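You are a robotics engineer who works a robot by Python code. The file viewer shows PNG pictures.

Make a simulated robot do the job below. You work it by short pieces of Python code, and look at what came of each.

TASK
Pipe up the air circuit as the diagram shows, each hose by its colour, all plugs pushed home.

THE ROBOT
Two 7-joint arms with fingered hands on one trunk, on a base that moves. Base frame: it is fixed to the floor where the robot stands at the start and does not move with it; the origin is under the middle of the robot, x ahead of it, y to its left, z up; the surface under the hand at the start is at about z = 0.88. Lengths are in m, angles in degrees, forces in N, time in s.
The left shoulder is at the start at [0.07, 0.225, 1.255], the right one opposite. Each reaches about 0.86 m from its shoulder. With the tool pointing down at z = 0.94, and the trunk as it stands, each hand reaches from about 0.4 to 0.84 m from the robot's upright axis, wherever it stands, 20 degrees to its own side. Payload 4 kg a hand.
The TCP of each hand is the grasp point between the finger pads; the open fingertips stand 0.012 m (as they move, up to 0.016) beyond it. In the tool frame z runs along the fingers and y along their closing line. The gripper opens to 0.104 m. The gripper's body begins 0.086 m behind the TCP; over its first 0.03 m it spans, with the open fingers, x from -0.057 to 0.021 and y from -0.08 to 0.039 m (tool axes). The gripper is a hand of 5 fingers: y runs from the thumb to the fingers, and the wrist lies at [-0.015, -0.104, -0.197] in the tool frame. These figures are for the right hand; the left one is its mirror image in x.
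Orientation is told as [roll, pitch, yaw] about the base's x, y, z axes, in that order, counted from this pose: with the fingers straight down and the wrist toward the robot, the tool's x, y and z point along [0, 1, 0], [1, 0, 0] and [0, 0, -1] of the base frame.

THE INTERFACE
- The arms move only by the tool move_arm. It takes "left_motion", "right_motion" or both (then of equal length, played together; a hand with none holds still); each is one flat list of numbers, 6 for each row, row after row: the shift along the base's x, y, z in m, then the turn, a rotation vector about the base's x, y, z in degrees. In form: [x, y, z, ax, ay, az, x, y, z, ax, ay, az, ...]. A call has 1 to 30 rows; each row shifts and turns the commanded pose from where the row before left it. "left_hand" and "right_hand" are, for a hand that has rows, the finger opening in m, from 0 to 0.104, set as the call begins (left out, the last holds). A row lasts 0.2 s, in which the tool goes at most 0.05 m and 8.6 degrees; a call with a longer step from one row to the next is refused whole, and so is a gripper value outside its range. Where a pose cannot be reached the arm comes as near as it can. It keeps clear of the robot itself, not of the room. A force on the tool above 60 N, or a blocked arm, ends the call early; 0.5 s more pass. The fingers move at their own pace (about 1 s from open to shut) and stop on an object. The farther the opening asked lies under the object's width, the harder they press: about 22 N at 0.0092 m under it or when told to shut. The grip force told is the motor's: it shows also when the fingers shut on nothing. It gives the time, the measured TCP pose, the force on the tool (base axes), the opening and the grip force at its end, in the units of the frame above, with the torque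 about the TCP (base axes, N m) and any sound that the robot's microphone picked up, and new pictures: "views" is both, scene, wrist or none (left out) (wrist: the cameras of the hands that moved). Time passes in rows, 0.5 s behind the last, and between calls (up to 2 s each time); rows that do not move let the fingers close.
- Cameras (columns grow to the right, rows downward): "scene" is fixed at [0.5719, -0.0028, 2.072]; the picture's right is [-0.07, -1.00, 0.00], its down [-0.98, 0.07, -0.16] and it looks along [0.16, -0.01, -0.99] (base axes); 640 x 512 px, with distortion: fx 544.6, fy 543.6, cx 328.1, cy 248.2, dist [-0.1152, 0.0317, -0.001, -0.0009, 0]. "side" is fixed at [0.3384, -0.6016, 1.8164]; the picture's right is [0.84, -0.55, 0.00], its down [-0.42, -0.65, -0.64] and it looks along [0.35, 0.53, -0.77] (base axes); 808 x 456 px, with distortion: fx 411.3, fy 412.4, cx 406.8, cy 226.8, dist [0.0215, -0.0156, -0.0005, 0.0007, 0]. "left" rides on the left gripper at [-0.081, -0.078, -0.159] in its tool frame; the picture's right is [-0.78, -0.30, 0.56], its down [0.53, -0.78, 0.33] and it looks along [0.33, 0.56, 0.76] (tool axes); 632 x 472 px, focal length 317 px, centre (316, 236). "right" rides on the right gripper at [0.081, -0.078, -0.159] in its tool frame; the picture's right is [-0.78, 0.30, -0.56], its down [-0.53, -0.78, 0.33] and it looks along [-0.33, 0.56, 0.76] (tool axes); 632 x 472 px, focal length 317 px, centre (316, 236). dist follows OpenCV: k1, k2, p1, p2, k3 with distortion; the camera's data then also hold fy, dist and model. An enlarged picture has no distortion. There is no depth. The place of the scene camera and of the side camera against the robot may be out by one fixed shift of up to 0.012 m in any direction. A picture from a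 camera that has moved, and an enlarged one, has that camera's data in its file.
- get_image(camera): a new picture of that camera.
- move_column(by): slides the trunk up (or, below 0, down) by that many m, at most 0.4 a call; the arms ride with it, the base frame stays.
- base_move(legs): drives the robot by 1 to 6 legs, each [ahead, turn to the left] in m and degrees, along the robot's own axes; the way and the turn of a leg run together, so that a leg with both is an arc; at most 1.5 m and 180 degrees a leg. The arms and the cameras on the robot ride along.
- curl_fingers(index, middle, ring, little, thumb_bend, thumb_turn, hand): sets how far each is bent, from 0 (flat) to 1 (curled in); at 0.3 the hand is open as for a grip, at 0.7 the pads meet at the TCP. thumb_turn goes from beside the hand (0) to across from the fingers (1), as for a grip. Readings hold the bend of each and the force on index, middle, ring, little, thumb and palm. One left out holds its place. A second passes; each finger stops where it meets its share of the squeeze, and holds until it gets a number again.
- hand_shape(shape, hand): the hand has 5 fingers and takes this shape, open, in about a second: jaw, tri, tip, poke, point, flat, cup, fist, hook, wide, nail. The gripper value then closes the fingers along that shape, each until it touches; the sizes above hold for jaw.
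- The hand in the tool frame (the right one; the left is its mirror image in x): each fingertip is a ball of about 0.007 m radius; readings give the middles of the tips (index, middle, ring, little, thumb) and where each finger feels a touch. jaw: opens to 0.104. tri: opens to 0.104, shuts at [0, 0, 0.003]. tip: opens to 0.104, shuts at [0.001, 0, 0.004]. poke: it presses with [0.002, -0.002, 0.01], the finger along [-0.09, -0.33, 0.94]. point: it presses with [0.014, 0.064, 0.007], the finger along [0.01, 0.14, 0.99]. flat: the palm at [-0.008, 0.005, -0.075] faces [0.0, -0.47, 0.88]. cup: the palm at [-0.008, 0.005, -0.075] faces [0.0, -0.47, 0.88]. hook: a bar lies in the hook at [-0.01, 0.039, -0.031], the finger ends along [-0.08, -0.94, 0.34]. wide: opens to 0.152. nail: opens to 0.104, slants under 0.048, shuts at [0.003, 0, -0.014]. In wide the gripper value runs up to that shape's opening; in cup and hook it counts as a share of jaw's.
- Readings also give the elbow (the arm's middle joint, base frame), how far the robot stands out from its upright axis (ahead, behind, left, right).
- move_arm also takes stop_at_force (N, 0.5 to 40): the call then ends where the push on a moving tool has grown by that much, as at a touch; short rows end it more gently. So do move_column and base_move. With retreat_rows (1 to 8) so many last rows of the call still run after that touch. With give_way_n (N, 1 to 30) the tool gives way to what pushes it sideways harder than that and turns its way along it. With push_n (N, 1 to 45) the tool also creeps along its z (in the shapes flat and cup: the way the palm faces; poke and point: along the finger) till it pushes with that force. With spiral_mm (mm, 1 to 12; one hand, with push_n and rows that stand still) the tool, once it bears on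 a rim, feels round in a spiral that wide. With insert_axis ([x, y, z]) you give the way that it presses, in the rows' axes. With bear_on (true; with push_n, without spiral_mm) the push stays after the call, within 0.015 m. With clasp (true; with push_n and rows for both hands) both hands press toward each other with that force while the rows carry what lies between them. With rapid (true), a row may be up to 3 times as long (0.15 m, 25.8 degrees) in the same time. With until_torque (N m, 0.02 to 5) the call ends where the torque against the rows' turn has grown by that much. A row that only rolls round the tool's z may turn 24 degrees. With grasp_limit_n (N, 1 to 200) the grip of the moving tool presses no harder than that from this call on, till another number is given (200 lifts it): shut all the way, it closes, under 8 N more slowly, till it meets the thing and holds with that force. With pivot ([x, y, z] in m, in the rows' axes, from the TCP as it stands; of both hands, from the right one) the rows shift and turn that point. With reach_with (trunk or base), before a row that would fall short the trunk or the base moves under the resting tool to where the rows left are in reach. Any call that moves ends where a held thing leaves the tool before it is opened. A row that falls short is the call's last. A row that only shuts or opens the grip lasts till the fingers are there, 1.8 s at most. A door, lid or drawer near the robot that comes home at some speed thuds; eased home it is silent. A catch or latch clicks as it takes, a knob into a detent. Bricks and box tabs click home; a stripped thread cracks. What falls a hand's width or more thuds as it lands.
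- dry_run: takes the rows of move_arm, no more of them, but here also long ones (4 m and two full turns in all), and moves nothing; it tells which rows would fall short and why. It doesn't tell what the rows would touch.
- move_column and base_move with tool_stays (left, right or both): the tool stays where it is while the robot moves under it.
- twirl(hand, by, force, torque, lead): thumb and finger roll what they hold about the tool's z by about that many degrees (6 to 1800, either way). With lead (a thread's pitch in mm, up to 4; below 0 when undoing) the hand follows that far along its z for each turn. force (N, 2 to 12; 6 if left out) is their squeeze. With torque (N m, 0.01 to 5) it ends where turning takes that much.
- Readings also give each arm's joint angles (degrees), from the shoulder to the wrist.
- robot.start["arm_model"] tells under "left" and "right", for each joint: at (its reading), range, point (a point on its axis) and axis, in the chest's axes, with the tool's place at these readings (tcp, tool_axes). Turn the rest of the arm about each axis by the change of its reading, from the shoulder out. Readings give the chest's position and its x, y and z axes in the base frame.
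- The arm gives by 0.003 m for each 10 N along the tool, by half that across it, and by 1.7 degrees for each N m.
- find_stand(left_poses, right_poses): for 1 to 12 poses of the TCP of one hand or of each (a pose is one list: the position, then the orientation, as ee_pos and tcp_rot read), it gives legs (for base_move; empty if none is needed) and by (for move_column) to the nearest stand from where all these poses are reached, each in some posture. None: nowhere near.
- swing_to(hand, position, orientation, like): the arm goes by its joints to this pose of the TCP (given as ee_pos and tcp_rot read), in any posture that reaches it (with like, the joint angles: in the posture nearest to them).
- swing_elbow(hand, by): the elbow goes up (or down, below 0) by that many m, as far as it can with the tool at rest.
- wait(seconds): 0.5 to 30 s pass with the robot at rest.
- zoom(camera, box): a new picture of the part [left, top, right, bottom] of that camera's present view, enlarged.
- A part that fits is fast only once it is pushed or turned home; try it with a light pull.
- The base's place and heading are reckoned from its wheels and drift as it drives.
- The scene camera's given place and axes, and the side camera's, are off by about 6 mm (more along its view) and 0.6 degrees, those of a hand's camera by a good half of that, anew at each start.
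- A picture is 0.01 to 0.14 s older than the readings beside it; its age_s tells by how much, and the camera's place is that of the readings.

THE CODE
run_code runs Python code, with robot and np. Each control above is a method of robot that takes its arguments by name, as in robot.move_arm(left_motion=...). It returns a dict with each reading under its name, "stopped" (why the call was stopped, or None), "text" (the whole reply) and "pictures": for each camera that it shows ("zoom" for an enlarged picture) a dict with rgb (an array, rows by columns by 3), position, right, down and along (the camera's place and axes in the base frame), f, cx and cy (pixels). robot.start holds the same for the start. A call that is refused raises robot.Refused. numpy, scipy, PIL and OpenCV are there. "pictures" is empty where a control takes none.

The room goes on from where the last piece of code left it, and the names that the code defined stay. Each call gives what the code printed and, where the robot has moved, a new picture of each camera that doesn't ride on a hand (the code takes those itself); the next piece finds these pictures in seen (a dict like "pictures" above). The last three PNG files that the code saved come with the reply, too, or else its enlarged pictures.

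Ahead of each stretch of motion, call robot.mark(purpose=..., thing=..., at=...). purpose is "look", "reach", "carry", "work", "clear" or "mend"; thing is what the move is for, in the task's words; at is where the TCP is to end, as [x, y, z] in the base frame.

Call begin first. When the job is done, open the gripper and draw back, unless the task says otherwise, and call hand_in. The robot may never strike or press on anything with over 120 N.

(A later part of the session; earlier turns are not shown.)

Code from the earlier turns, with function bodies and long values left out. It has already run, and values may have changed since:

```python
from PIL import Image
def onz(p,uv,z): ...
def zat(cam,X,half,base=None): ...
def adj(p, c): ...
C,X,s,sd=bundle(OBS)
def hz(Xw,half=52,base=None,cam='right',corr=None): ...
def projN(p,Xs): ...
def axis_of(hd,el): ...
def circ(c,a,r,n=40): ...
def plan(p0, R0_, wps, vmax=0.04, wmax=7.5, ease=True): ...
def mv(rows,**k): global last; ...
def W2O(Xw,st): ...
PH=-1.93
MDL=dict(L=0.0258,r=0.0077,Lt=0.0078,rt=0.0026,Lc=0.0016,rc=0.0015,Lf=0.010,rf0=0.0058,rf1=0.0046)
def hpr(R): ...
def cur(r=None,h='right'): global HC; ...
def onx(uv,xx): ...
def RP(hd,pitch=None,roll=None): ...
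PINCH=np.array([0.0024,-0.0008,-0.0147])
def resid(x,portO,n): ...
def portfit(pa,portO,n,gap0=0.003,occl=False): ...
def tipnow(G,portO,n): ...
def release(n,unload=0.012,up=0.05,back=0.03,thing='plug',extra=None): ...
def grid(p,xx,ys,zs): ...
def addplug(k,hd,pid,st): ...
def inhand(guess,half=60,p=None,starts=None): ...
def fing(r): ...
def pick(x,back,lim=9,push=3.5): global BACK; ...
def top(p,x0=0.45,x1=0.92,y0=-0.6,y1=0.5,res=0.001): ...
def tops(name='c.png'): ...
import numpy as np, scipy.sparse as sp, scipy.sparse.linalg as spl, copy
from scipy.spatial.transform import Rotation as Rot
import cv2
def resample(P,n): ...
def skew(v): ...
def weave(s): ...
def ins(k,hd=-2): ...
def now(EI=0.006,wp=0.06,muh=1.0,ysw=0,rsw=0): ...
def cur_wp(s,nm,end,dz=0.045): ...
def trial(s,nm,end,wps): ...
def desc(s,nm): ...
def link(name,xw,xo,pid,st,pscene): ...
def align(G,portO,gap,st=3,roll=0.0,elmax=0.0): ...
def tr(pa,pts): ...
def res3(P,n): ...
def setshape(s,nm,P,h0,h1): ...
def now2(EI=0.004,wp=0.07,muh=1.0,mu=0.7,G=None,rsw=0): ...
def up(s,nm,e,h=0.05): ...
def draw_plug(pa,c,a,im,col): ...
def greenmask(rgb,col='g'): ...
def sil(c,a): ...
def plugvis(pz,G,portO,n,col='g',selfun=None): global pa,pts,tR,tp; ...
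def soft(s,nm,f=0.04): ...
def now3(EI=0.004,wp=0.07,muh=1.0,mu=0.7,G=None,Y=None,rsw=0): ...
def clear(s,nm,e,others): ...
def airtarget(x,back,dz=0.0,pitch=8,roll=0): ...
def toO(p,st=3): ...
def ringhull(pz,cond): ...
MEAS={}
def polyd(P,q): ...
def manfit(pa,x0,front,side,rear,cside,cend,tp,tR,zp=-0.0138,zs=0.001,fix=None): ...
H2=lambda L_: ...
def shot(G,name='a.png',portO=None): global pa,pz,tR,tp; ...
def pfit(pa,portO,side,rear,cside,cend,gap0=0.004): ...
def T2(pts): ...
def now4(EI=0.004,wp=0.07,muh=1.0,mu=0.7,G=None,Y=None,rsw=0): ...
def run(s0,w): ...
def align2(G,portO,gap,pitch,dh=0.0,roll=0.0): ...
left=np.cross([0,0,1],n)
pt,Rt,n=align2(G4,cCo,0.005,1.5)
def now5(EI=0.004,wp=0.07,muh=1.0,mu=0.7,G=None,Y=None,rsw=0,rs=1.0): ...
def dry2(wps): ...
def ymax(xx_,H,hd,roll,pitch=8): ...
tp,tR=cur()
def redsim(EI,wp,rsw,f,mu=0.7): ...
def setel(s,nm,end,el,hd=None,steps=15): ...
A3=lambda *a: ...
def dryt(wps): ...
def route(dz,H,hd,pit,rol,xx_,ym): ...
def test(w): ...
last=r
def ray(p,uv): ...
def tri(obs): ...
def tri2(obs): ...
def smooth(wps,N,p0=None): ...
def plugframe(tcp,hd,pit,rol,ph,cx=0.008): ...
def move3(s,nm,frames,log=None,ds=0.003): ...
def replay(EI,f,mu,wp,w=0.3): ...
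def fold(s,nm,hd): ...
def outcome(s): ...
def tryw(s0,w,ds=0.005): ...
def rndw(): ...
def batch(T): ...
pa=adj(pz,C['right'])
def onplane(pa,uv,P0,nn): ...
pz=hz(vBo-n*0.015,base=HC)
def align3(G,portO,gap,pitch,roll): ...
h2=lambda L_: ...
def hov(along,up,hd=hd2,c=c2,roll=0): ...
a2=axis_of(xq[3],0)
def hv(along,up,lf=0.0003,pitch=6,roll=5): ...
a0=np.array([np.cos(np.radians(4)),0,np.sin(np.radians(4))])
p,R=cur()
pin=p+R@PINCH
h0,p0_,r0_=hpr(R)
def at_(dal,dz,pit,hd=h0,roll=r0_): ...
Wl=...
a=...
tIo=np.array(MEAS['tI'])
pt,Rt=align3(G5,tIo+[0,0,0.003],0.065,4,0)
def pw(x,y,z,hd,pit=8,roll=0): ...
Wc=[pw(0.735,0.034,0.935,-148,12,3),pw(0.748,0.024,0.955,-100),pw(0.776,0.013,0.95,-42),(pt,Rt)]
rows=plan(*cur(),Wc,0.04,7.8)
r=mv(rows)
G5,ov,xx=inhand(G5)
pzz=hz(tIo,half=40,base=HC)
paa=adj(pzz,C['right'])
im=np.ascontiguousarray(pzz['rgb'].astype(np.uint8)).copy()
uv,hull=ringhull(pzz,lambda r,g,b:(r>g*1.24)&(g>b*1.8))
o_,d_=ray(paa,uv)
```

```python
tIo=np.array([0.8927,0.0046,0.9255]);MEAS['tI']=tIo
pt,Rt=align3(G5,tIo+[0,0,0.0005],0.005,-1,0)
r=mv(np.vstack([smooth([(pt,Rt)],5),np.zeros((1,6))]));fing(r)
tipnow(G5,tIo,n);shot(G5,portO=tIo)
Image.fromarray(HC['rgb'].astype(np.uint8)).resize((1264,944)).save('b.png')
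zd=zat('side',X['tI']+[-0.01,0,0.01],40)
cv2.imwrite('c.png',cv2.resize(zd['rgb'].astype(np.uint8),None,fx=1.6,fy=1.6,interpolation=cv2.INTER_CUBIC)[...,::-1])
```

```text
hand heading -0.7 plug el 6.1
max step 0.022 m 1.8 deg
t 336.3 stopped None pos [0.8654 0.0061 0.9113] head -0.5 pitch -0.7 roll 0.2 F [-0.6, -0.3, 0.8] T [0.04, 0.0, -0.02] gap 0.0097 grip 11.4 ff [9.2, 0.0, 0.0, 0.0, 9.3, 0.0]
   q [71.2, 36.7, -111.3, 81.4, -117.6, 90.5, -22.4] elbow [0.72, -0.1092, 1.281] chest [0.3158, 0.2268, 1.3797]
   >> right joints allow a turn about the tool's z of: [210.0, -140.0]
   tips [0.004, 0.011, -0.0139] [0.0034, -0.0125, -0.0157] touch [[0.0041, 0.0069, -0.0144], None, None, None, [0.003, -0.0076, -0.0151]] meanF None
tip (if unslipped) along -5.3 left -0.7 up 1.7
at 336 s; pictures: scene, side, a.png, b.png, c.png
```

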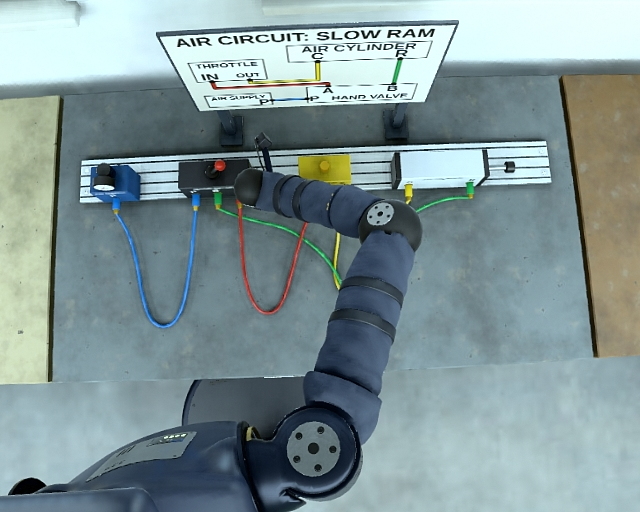

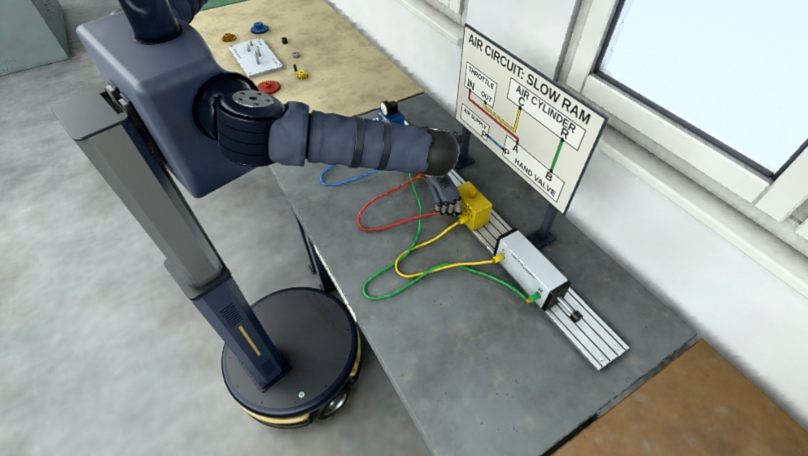

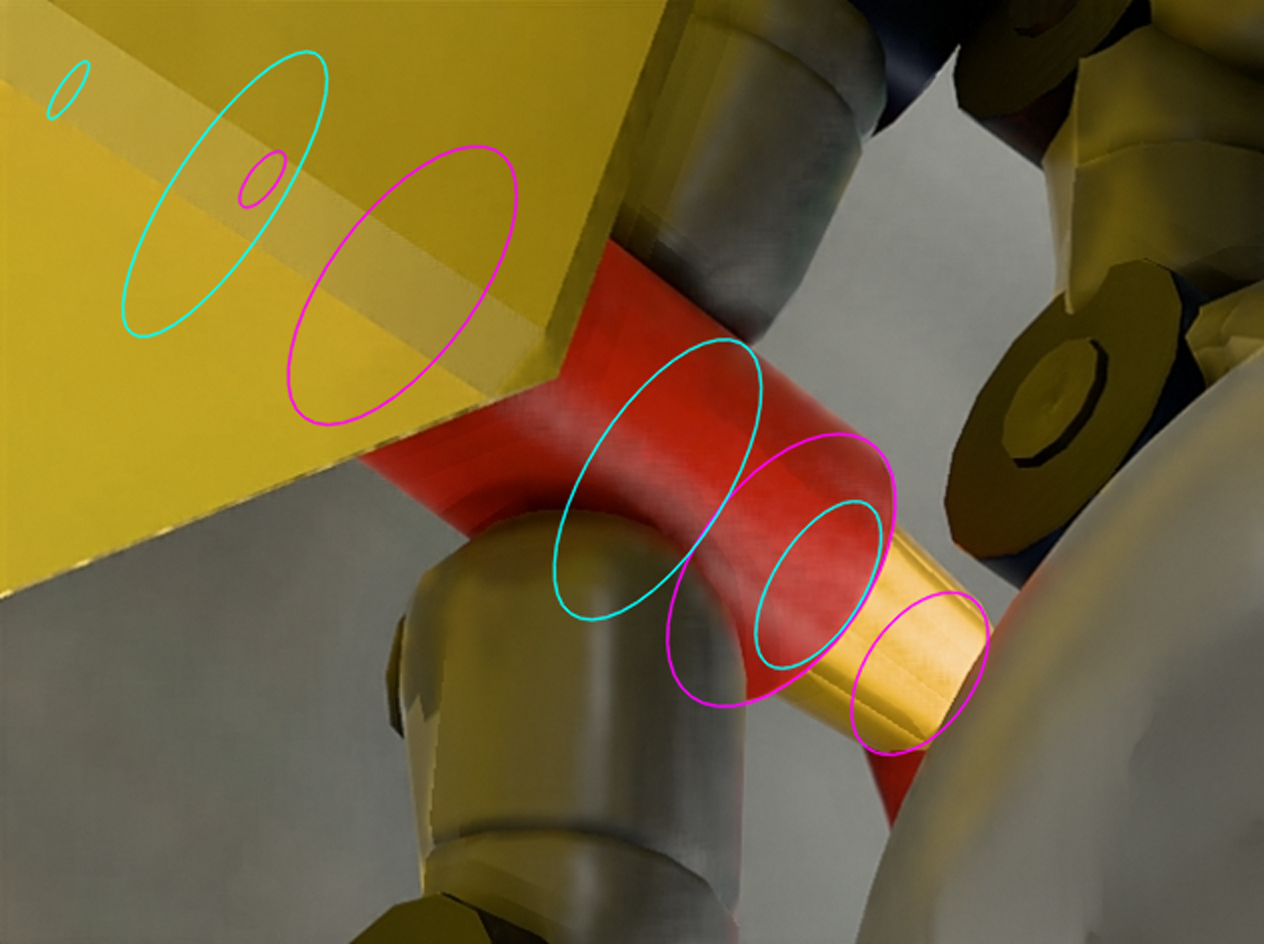

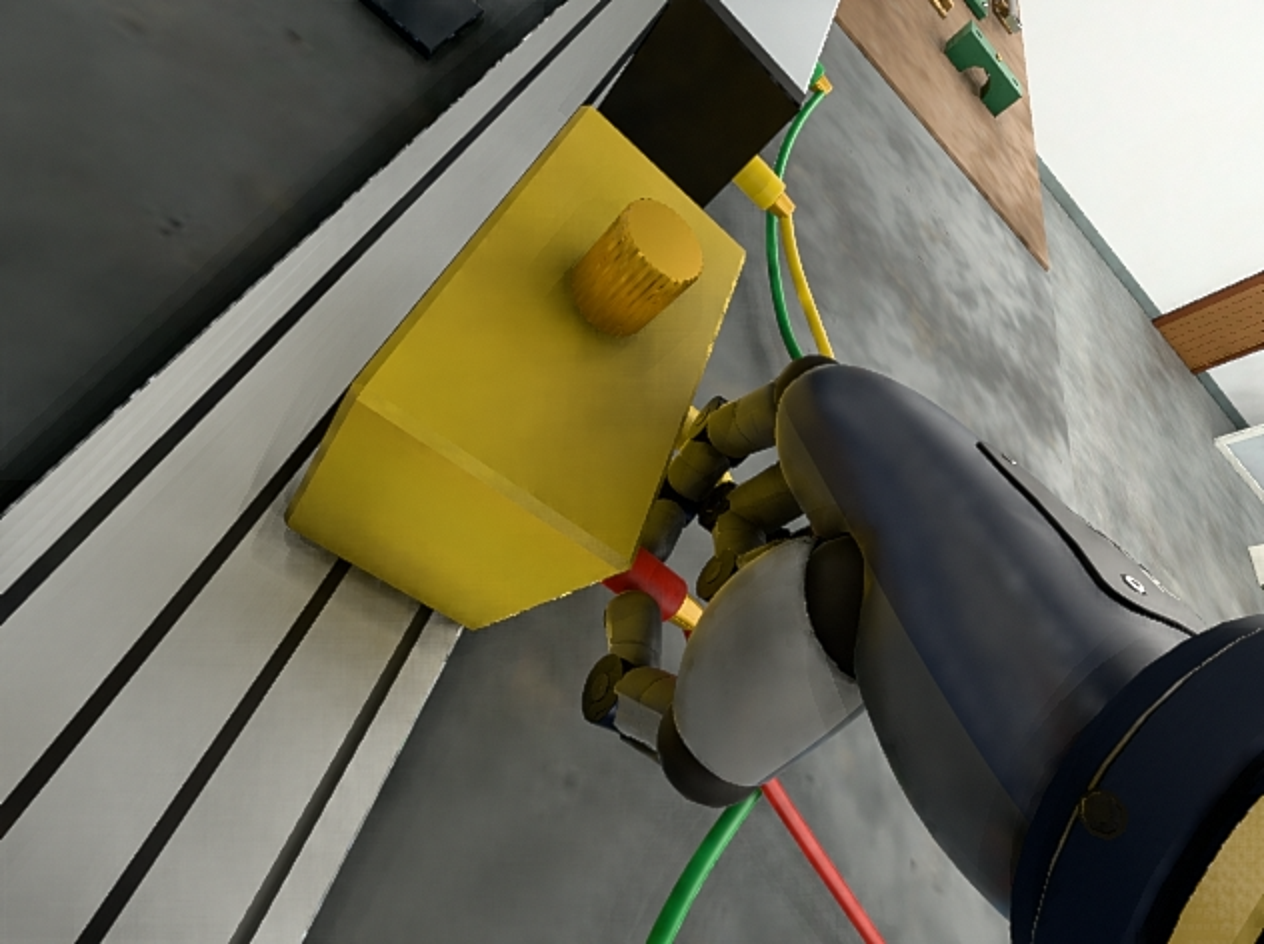

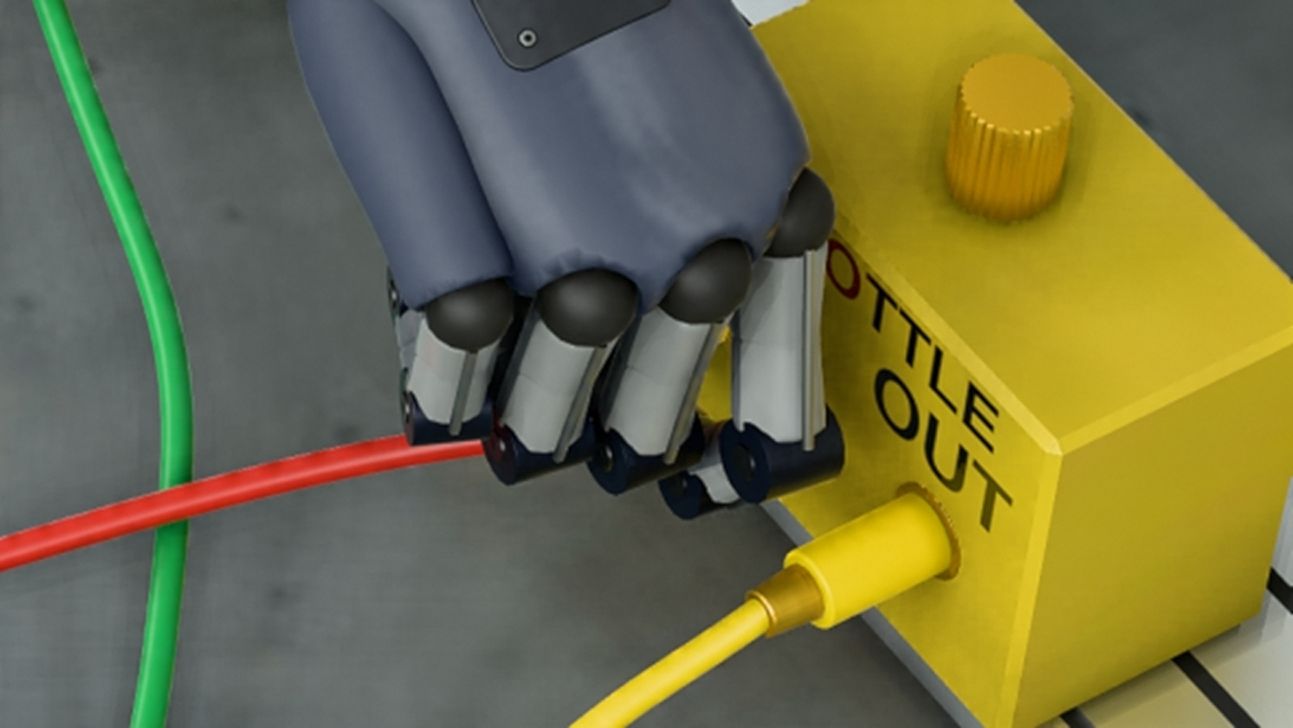

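```python
robot.mark(purpose='work',thing='red plug into throttle port IN',at=[0.875,0.006,0.910])
U=np.array([0,0,1.])
rows=[list(n*0.002+left*0.0006-U*0.0010)+[0,0,0],list(n*0.0018+left*0.0003-U*0.0006)+[0,0,0],list(n*0.0018)+[0,0,0]]+[list(n*0.0024+left*0.0003+U*0.0003)+[0,0,0]]*3+[[0]*6]*2
r=mv(rows,stop_at_force=9);fing(r)
tipnow(G5,tIo,n);shot(G5,portO=tIo)
p,R=cur();pin=p+R@PINCH;print('pinch rel port',((pin-tIo)@np.array([n,left,[0,0,1]]).T*1000).round(1),hpr(R))
```

```text
t 338.3 stopped stopped in row 7 (right hand): the force on the tool changed by as much as was asked; the commanded pose now lies on the row's line, as far along as the tool got pos [0.8734 0.0048 0.9088] head -0.7 pitch -0.8 roll 0.2 F [-3.6, -0.4, -0.5] T [0.03, -0.01, -0.01] gap 0.0099 grip 11.1 ff [9.8, 0.0, 0.0, 0.0, 8.6, 0.1]
   q [70.9, 35.6, -111.0, 78.5, -117.3, 89.9, -23.9] elbow [0.7213, -0.1025, 1.2801] chest [0.3151, 0.2262, 1.3794]
   >> right joints allow a turn about the tool's z of: [210.0, -140.0]
   >> stopped in row 7 (right hand): the force on the tool changed by as much as was asked; the commanded pose now lies on the row's line, as far along as the tool got
   tips [0.0041, 0.0117, -0.0144] [0.0022, -0.0129, -0.016] touch [[0.0036, 0.008, -0.0135], None, None, None, [0.0023, -0.0072, -0.0153]] meanF None
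tip (if unslipped) along 2.6 left -0.1 up -1.7
pinch rel port [-20.    0.9  -2.6] [-0.7  -0.83  0.34]
at 338 s; pictures: scene, side, a.png
```

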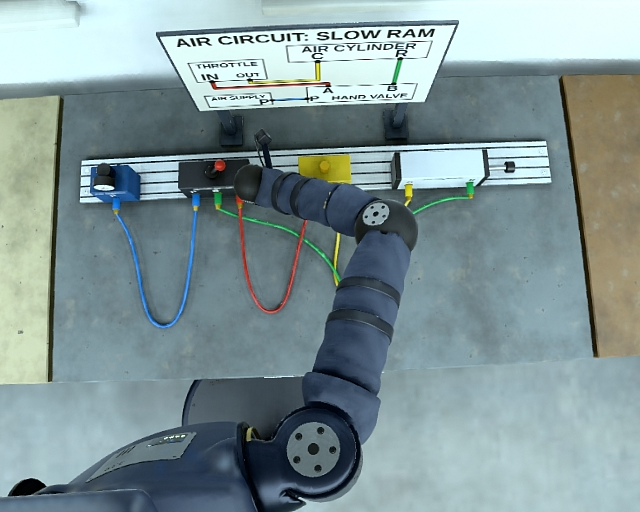

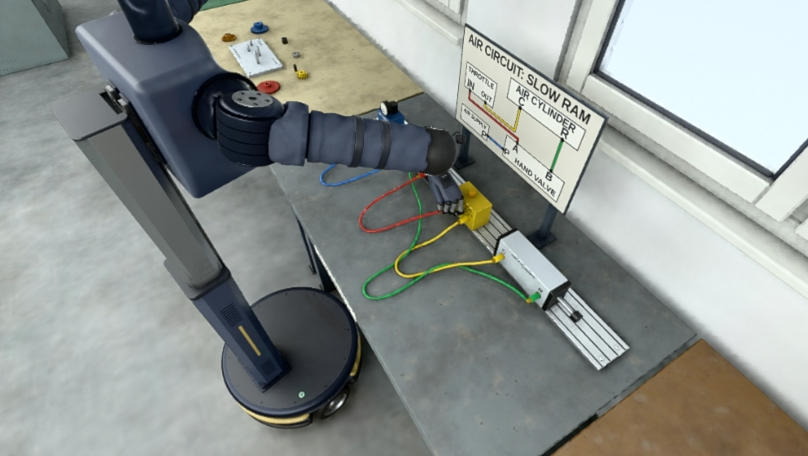

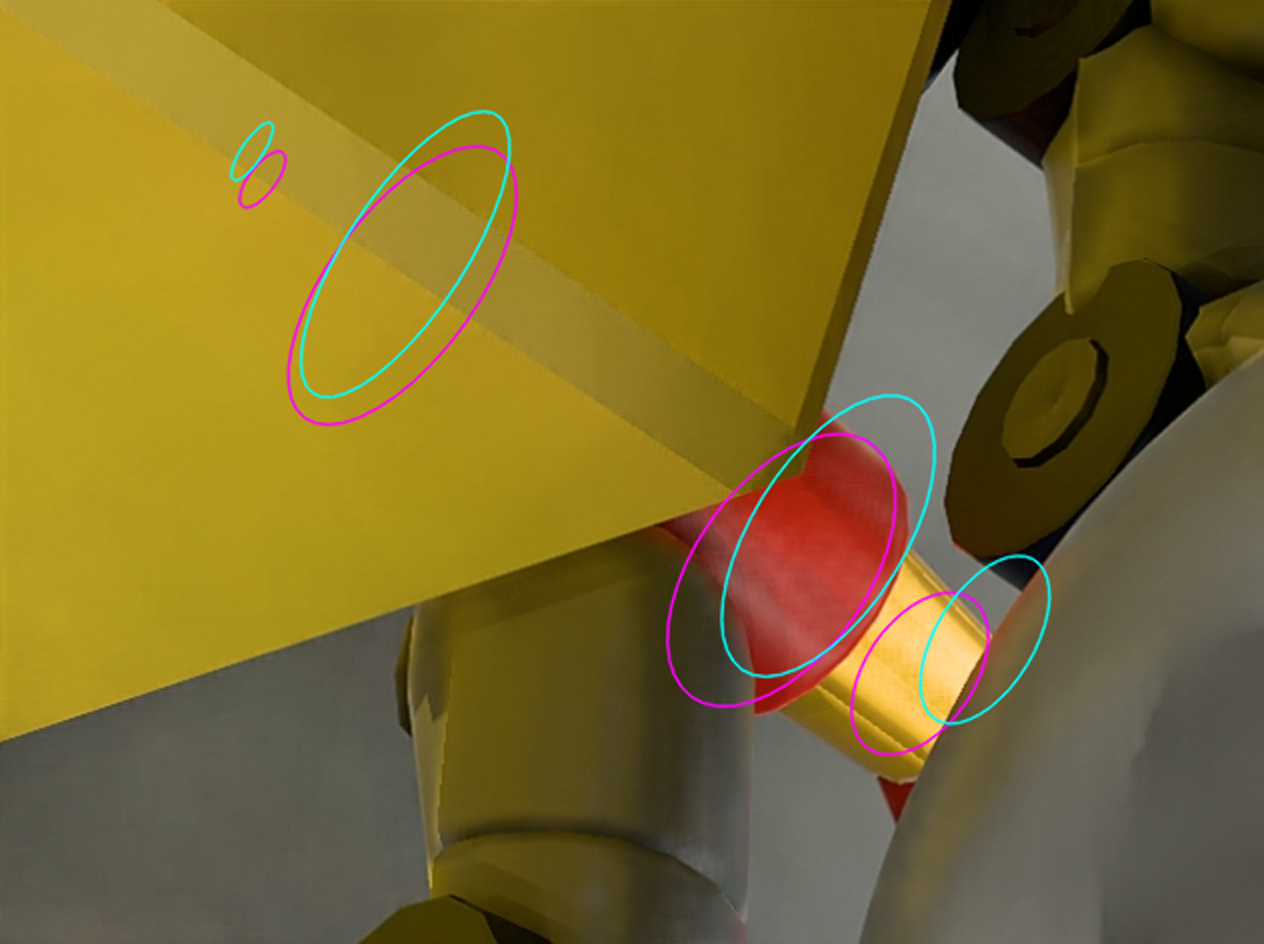

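```python
xf=pfit(pa,tIo,h2([(830,416),(860,438)]),h2([(895,470),(908,510),(903,560),(875,620),(835,668),(790,703),(760,714)]),h2([(915,556),(985,630),(785,713),(870,775)]),h2([(905,783)]),gap0=0.007)
print(xf)
zd=zat('side',X['tI']+[-0.01,0,0.0],30)
cv2.imwrite('c.png',cv2.resize(zd['rgb'].astype(np.uint8),None,fx=1.6,fy=1.6,interpolation=cv2.INTER_CUBIC)[...,::-1])
print(last['text'][last['text'].find('right_ee_pos'):][:700])
```

```text
tip from port: along 2.7 left -0.3 up 0.4 | heading err -2.9 el 6.7
ssq 15.5 c in tool [  3.6  -0.6 -15.1]
[ 0.874   0.006   0.9233 -4.9237  6.7346]
right_ee_pos: [0.8734, 0.0048, 0.9088]
right_tcp_rot: [-0.8, -0.2, -90.7]
right_force: [-3.6, -0.4, -0.5]
right_ft_torque: [0.03, -0.01, -0.01]
right_finger_gap: 0.0099
right_finger_force: 11.1
right_shape: nail
right_bend: [0.74, 1.0, 1.0, 1.0, 0.5, 1.0]
right_finger forces: [9.8, 0.0, 0.0, 0.0, 8.6, 0.1]
right_fingertips: [[0.0041, 0.0117, -0.0144], [-0.0087, -0.0028, -0.0597], [-0.0246, -0.0037, -0.0652], [-0.0369, -0.0064, -0.0694], [0.0022, -0.0129, -0.016]]
right_touch: [[0.0036, 0.008, -0.0135], -, -, -, [0.0023, -0.0072, -0.0153]]
right_joint angles: [70.9, 35.6, -111.0, 78.5, -117.3, 89.9, -23.9]
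right_elbow: [0.7213, -0.1025, 1.2801]
right joints allow a turn about the tool's z of:
at 338 s; pictures: c.png
```

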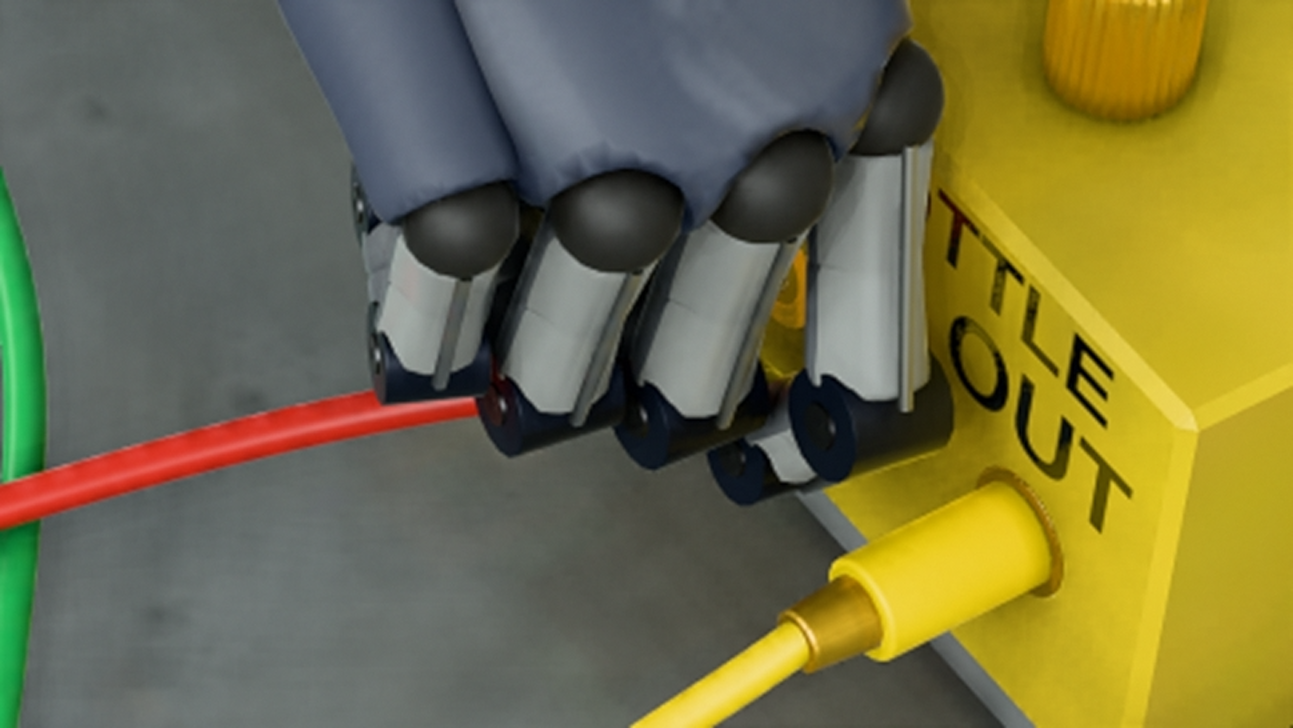

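```python
p,R=cur();pin=p+R@PINCH
wps=[]
for s_,al,up,lf in ((0.33,0.001,0.0008,-0.0002),(0.67,0.0025,0.0015,-0.0003),(1.0,0.0042,0.0017,-0.0002),(1.0,0.0058,0.0017,0.0)):
    Rs=Rot.from_rotvec(-left*np.radians(5*s_)).as_matrix()@R
    wps.append((pin+n*al+U*up+left*lf-Rs@PINCH,Rs))
print(hpr(wps[-1][1]))
rows=[];a=(p,R)
for b in wps:
    rows.append(np.concatenate([b[0]-a[0],np.degrees(Rot.from_matrix(b[1]@a[1].T).as_rotvec())]));a=b
r=mv(np.vstack([rows,np.zeros((2,6))]));fing(r)
p,R=cur();pin=p+R@PINCH;print('pinch rel port',((pin-tIo)@np.array([n,left,[0,0,1]]).T*1000).round(1),hpr(R))
shot(G5,portO=tIo)
zd=zat('side',X['tI']+[-0.01,0,0.0],30)
cv2.imwrite('c.png',cv2.resize(zd['rgb'].astype(np.uint8),None,fx=1.6,fy=1.6,interpolation=cv2.INTER_CUBIC)[...,::-1])
```

```text
[-0.7   4.17  0.45]
t 339.5 stopped None pos [0.8761 0.0051 0.9097] head -1.0 pitch 4.0 roll 0.5 F [-10.2, -0.5, -1.2] T [0.0, -0.13, -0.05] gap 0.0098 grip 11.0 ff [10.7, 0.1, 0.0, 0.0, 8.8, 0.0]
   q [70.8, 36.2, -111.7, 81.1, -120.9, 89.2, -18.8] elbow [0.7175, -0.1038, 1.2821] chest [0.3148, 0.2276, 1.379]
   >> right joints allow a turn about the tool's z of: [210.0, -70.0]
   tips [0.0028, 0.0122, -0.0138] [0.0022, -0.0129, -0.016] touch [[0.0042, 0.007, -0.0147], None, None, None, [0.0012, -0.0071, -0.0146]] meanF [-9.58, -0.85, -0.63]
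pinch rel port [-16.9   1.3  -1. ] [-1.    3.88  0.68]
at 340 s; pictures: scene, side, a.png, c.png
```

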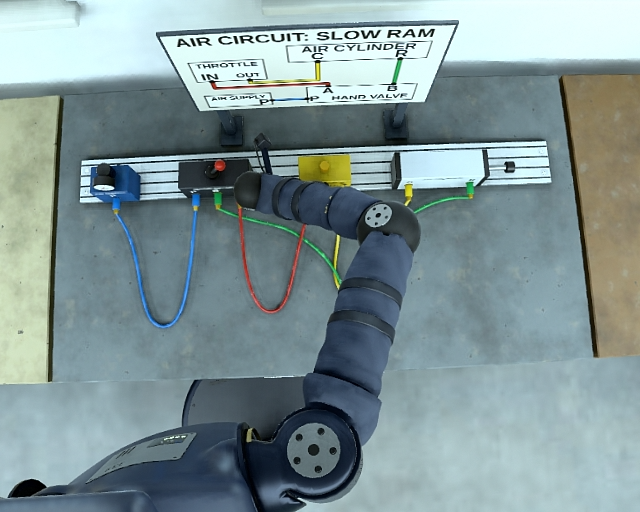

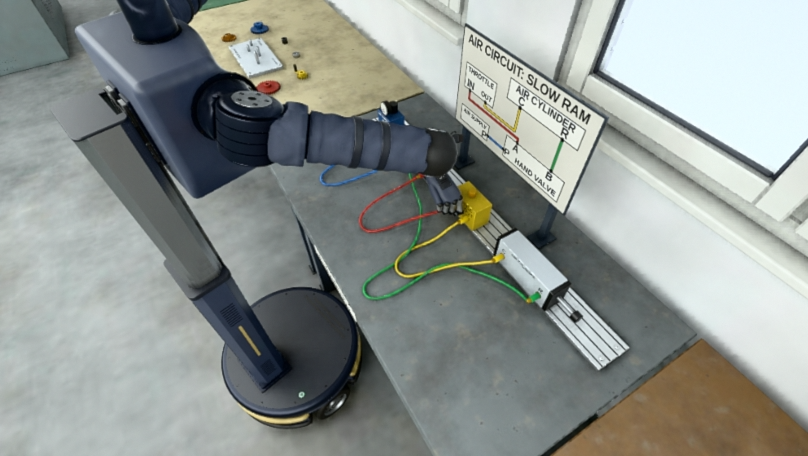

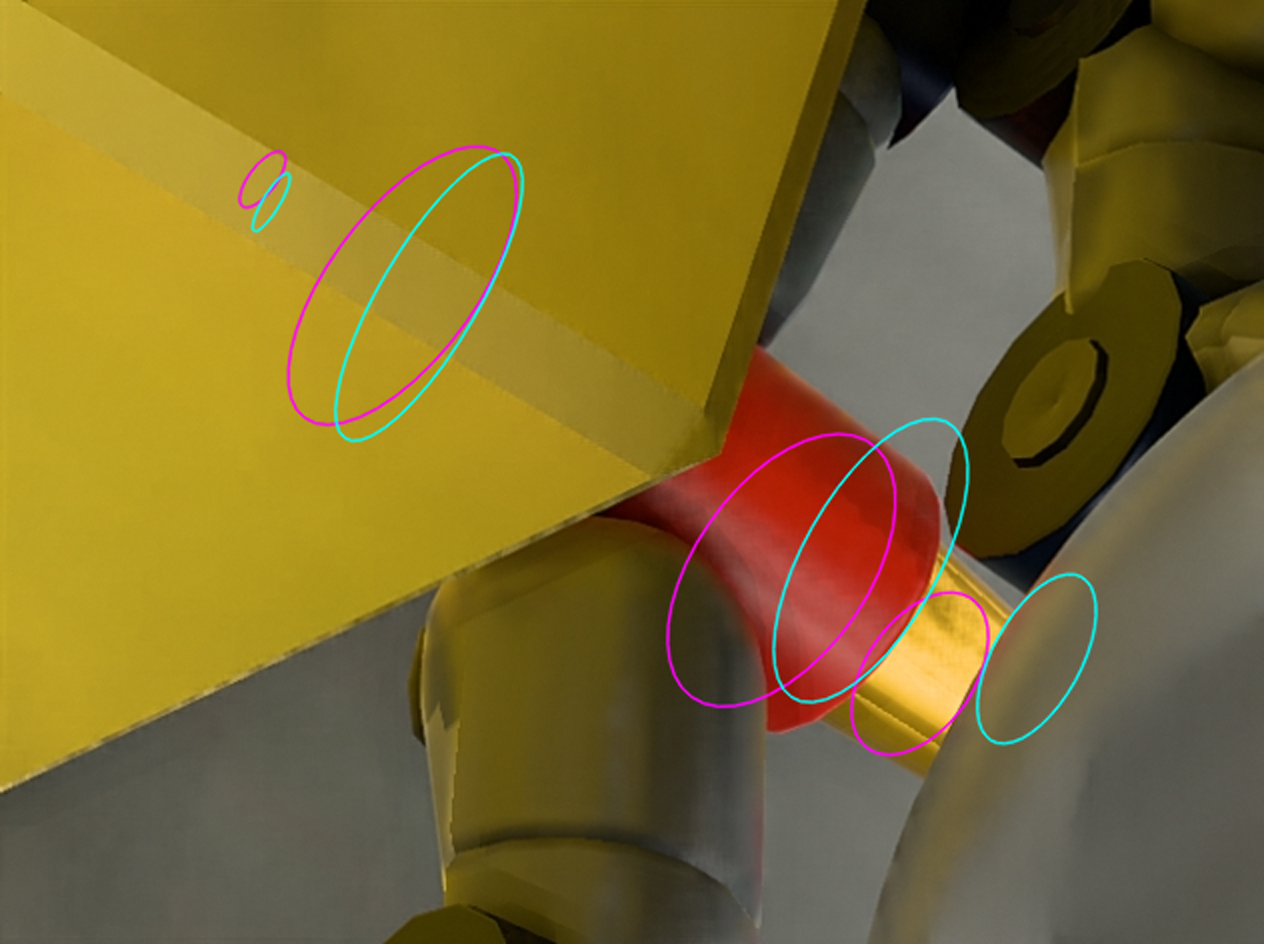

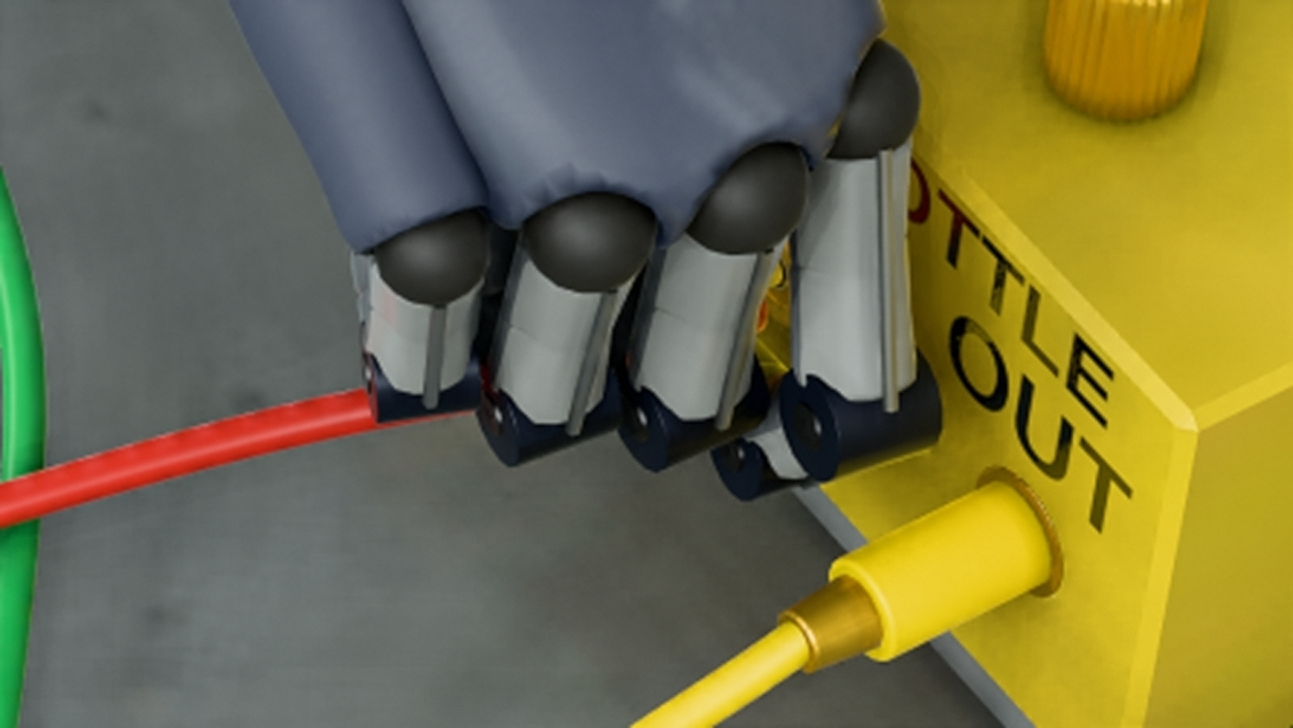

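```python
xf=pfit(pa,tIo,h2([(770,353),(830,398),(900,452)]),h2([(930,480),(941,520),(930,580),(895,645),(850,697),(810,724),(780,732)]),h2([(950,550),(1005,612),(835,716),(915,772)]),np.zeros((0,2)),gap0=0.005)
dep=resid(xf,tIo,n)[0]
if dep>3.4:
    Rc=RP(PH-1,8,0);pc=tIo+left*0.0005-n*(0.0045+MDL['L']+0.0068)-[0,0,0.0028]-Rc@PINCH
    robot.mark(purpose='reach',thing='collar of red plug at throttle port IN',at=[float(v) for v in pc])
    mv([list(-n*0.0025)+[0,0,0]]*2)
    p,R=cur();F_=np.array(last['right_force'])
    rows=np.vstack([np.zeros((1,6)),smooth([(pc+F_*0.0005,Rc)],4,(p,R)),np.zeros((1,6))])
    r=mv(rows,right_hand=0.020);fing(r)
    p,R=cur();pin=p+R@PINCH;print('pinch rel port',((pin-tIo)@np.array([n,left,[0,0,1]]).T*1000).round(1),hpr(R))
    shot(G5,portO=tIo)
    xf,ov=portfit(pa,tIo,n,0.004)
    a_=axis_of(xf[3],xf[4]);rear=xf[:3]-a_*MDL['L']/2
    print('rear in tool',(tR.T@(rear-tp)*1000).round(1),'axis',(tR.T@a_).round(2),'rear rel port',((rear-tIo)@np.array([n,left,[0,0,1]]).T*1000).round(1))
    Image.fromarray(np.asarray(ov).astype(np.uint8)).save('b.png')
```

```text
tip from port: along 2.7 left -0.3 up 0.8 | heading err -0.3 el 9.9
ssq 28.9 c in tool [  0.4   0.6 -13. ]
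tip from port: along 2.7 left -0.3 up 0.8 | heading err -0.3 el 9.9
at 340 s; pictures: none, as the robot has not moved
```

```python
r=mv([list(U*0.0010+n*0.0004)+[0,0,0]]*2+[list(n*0.0012)+[0,0,0]]+[[0]*6]*2);fing(r)
p,R=cur();pin=p+R@PINCH;print('pinch rel port',((pin-tIo)@np.array([n,left,[0,0,1]]).T*1000).round(1),hpr(R))
shot(G5,portO=tIo)
cv2.imwrite('b.png',cv2.resize(pz['rgb'].astype(np.uint8),None,fx=2,fy=2,interpolation=cv2.INTER_CUBIC)[...,::-1])
```

```text
t 340.6 stopped None pos [0.8798 0.0053 0.911 ] head -1.0 pitch 4.1 roll 0.5 F [-6.7, -0.8, -0.7] T [-0.01, -0.16, -0.04] gap 0.0088 grip 11.5 ff [9.1, 0.0, 0.1, 0.1, 7.4, 0.0]
   q [71.1, 36.2, -111.6, 80.6, -120.8, 89.2, -19.3] elbow [0.719, -0.1052, 1.2826] chest [0.3153, 0.2276, 1.379]
   >> right joints allow a turn about the tool's z of: [210.0, -70.0]
   tips [0.003, 0.0097, -0.0138] [0.0027, -0.0121, -0.016] touch [[0.0028, 0.0069, -0.0141], None, None, None, [0.0025, -0.0068, -0.0163]] meanF [-6.78, -1.37, -1.14]
pinch rel port [-12.    0.3   0.2] [-0.9   3.97  0.71]
at 341 s; pictures: scene, side, a.png, b.png
```

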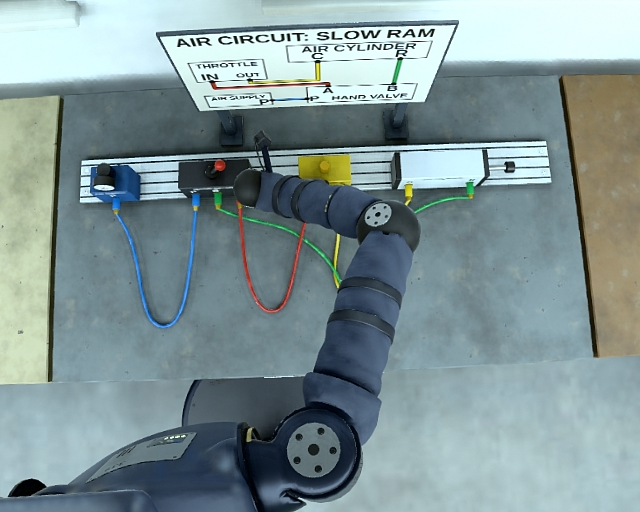

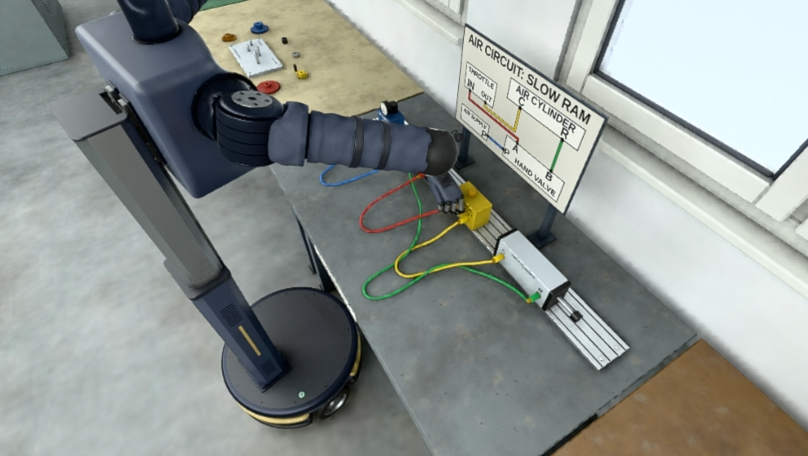

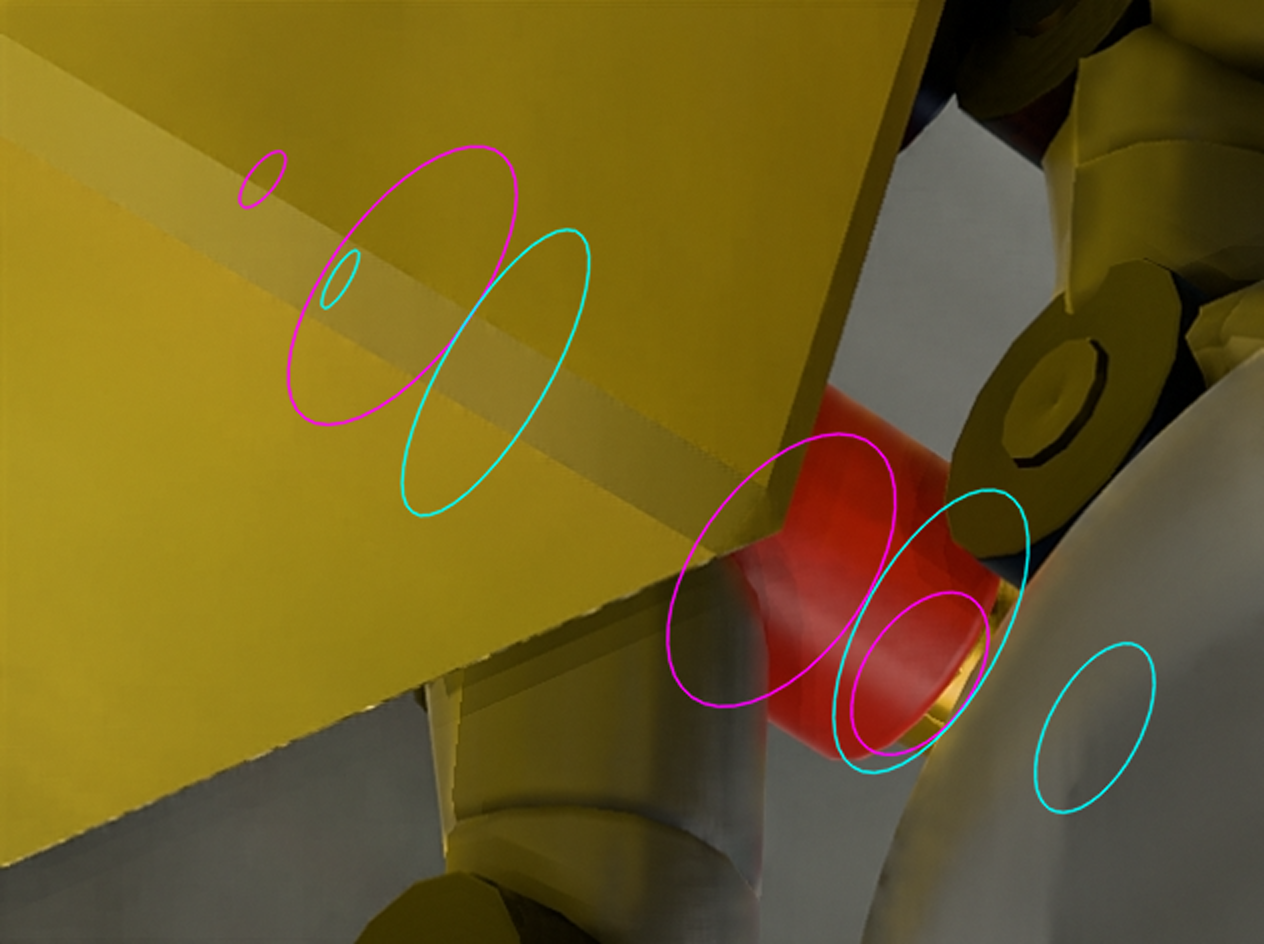

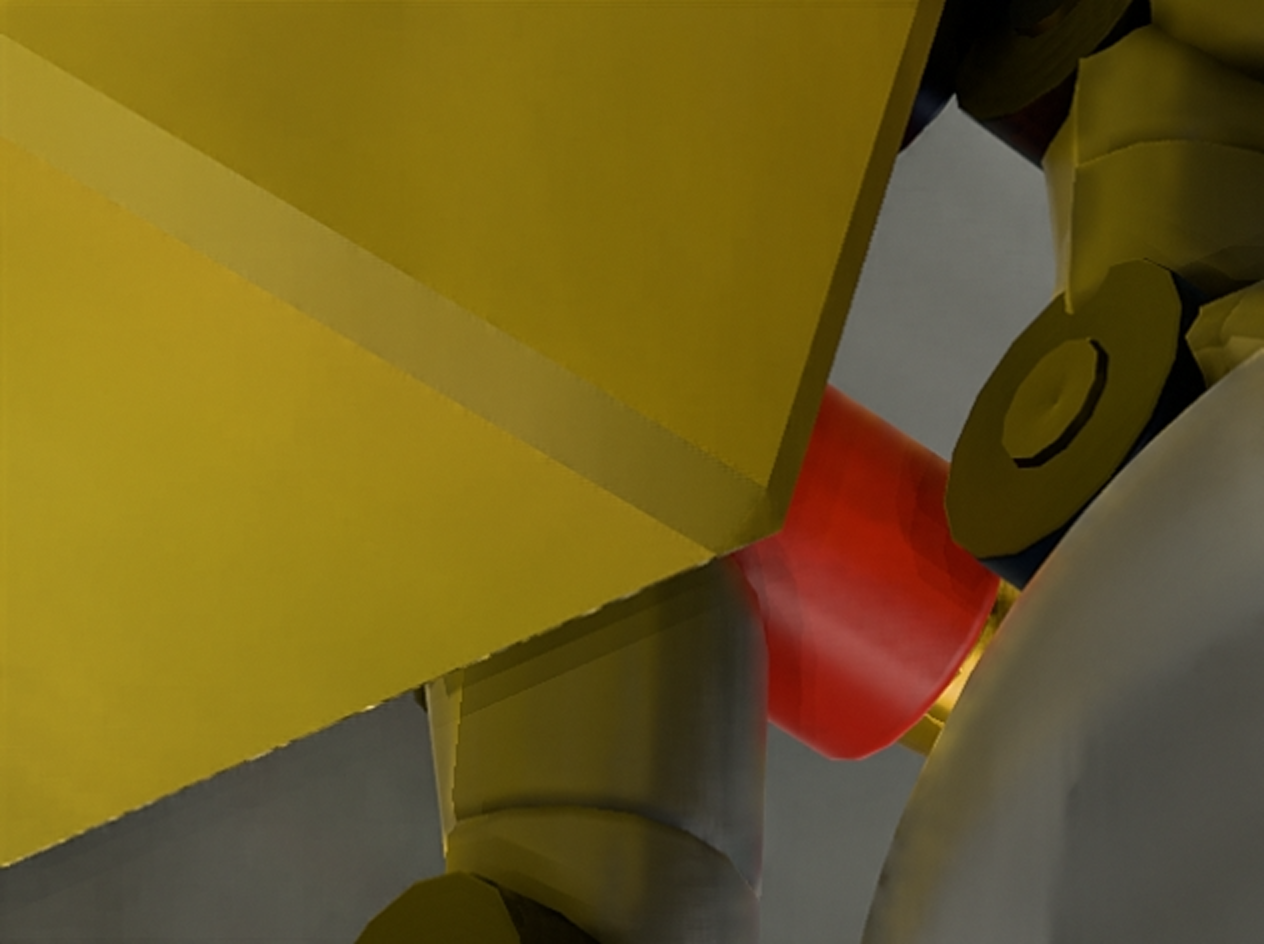

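```python
xf=pfit(pa,tIo,h2([(835,389),(890,425),(940,458),(775,724),(820,749)]),h2([(998,590),(985,630),(955,680),(915,725),(880,750),(850,759)]),h2([(905,745)]),np.zeros((0,2)),gap0=0.004)
Rc=RP(PH-1,8,0);pc=tIo+left*0.0003-n*(0.0043+MDL['L']+0.0068)-[0,0,0.0028]-Rc@PINCH
robot.mark(purpose='reach',thing='collar of red plug at throttle port IN',at=[float(v) for v in pc])
mv([list(-n*0.0021)+[0,0,0]]*2)
p,R=cur();F_=np.array(last['right_force'])
rows=np.vstack([np.zeros((1,6)),smooth([(pc+F_*0.0005,Rc)],4,(p,R)),np.zeros((1,6))])
r=mv(rows,right_hand=0.020);fing(r)
p,R=cur();pin=p+R@PINCH;print('pinch rel port',((pin-tIo)@np.array([n,left,[0,0,1]]).T*1000).round(1),hpr(R))
shot(G5,portO=tIo)
xf,ov=portfit(pa,tIo,n,0.004)
a_=axis_of(xf[3],xf[4]);rear=xf[:3]-a_*MDL['L']/2
print('rear in tool',(tR.T@(rear-tp)*1000).round(1),'axis',(tR.T@a_).round(2),'rear rel port',((rear-tIo)@np.array([n,left,[0,0,1]]).T*1000).round(1))
Image.fromarray(np.asarray(ov).astype(np.uint8)).save('b.png')
```

```text
tip from port: along 4.8 left -0.4 up 0.4 | heading err 0.5 el 3.4
ssq 1.7 c in tool [ -2.5   0.  -13.9]
t 341.3 stopped None pos [0.8797 0.005  0.9115] head -1.0 pitch 4.1 roll 0.5 F [-2.0, -2.8, -0.8] T [0.02, -0.01, -0.03] gap 0.0087 grip 10.9 ff [9.3, 0.0, 0.1, 0.0, 7.2, 0.0]
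   q [71.1, 36.4, -111.6, 81.3, -121.0, 89.4, -18.9] elbow [0.7212, -0.1023, 1.2791] chest [0.3167, 0.2275, 1.3805]
   >> right joints allow a turn about the tool's z of: [210.0, -70.0]
max step 0.009 m 1.7 deg
t 343.3 stopped None pos [0.8559 0.0057 0.9082] head -2.7 pitch 8.0 roll -0.4 F [-0.2, -0.2, 0.4] T [0.03, 0.0, 0.01] gap 0.0196 grip 0.1 ff [0.0, 0.0, 0.0, 0.0, 0.0, 0.0]
   q [70.0, 39.0, -112.2, 88.4, -124.5, 89.7, -10.0] elbow [0.7114, -0.1205, 1.2797] chest [0.317, 0.228, 1.3802]
   >> right joints allow a turn about the tool's z of: [200.0, -60.0]
   tips [0.003, 0.017, -0.0127] [0.0023, -0.018, -0.0146] touch None meanF None
pinch rel port [-39.   -0.1  -3.1] [-2.8   7.82 -0.29]
tip from port: along 3.7 left -0.6 up -0.4 | heading err -2.9 el -1.0
gap 5.0 mm rms 0.56 86
rear in tool [ 10.9  -2.1 -16.8] axis [0.99 0.04 0.15] rear rel port [-30.8   1.1   0.2]
at 343 s; pictures: scene, side, a.png, b.png
```

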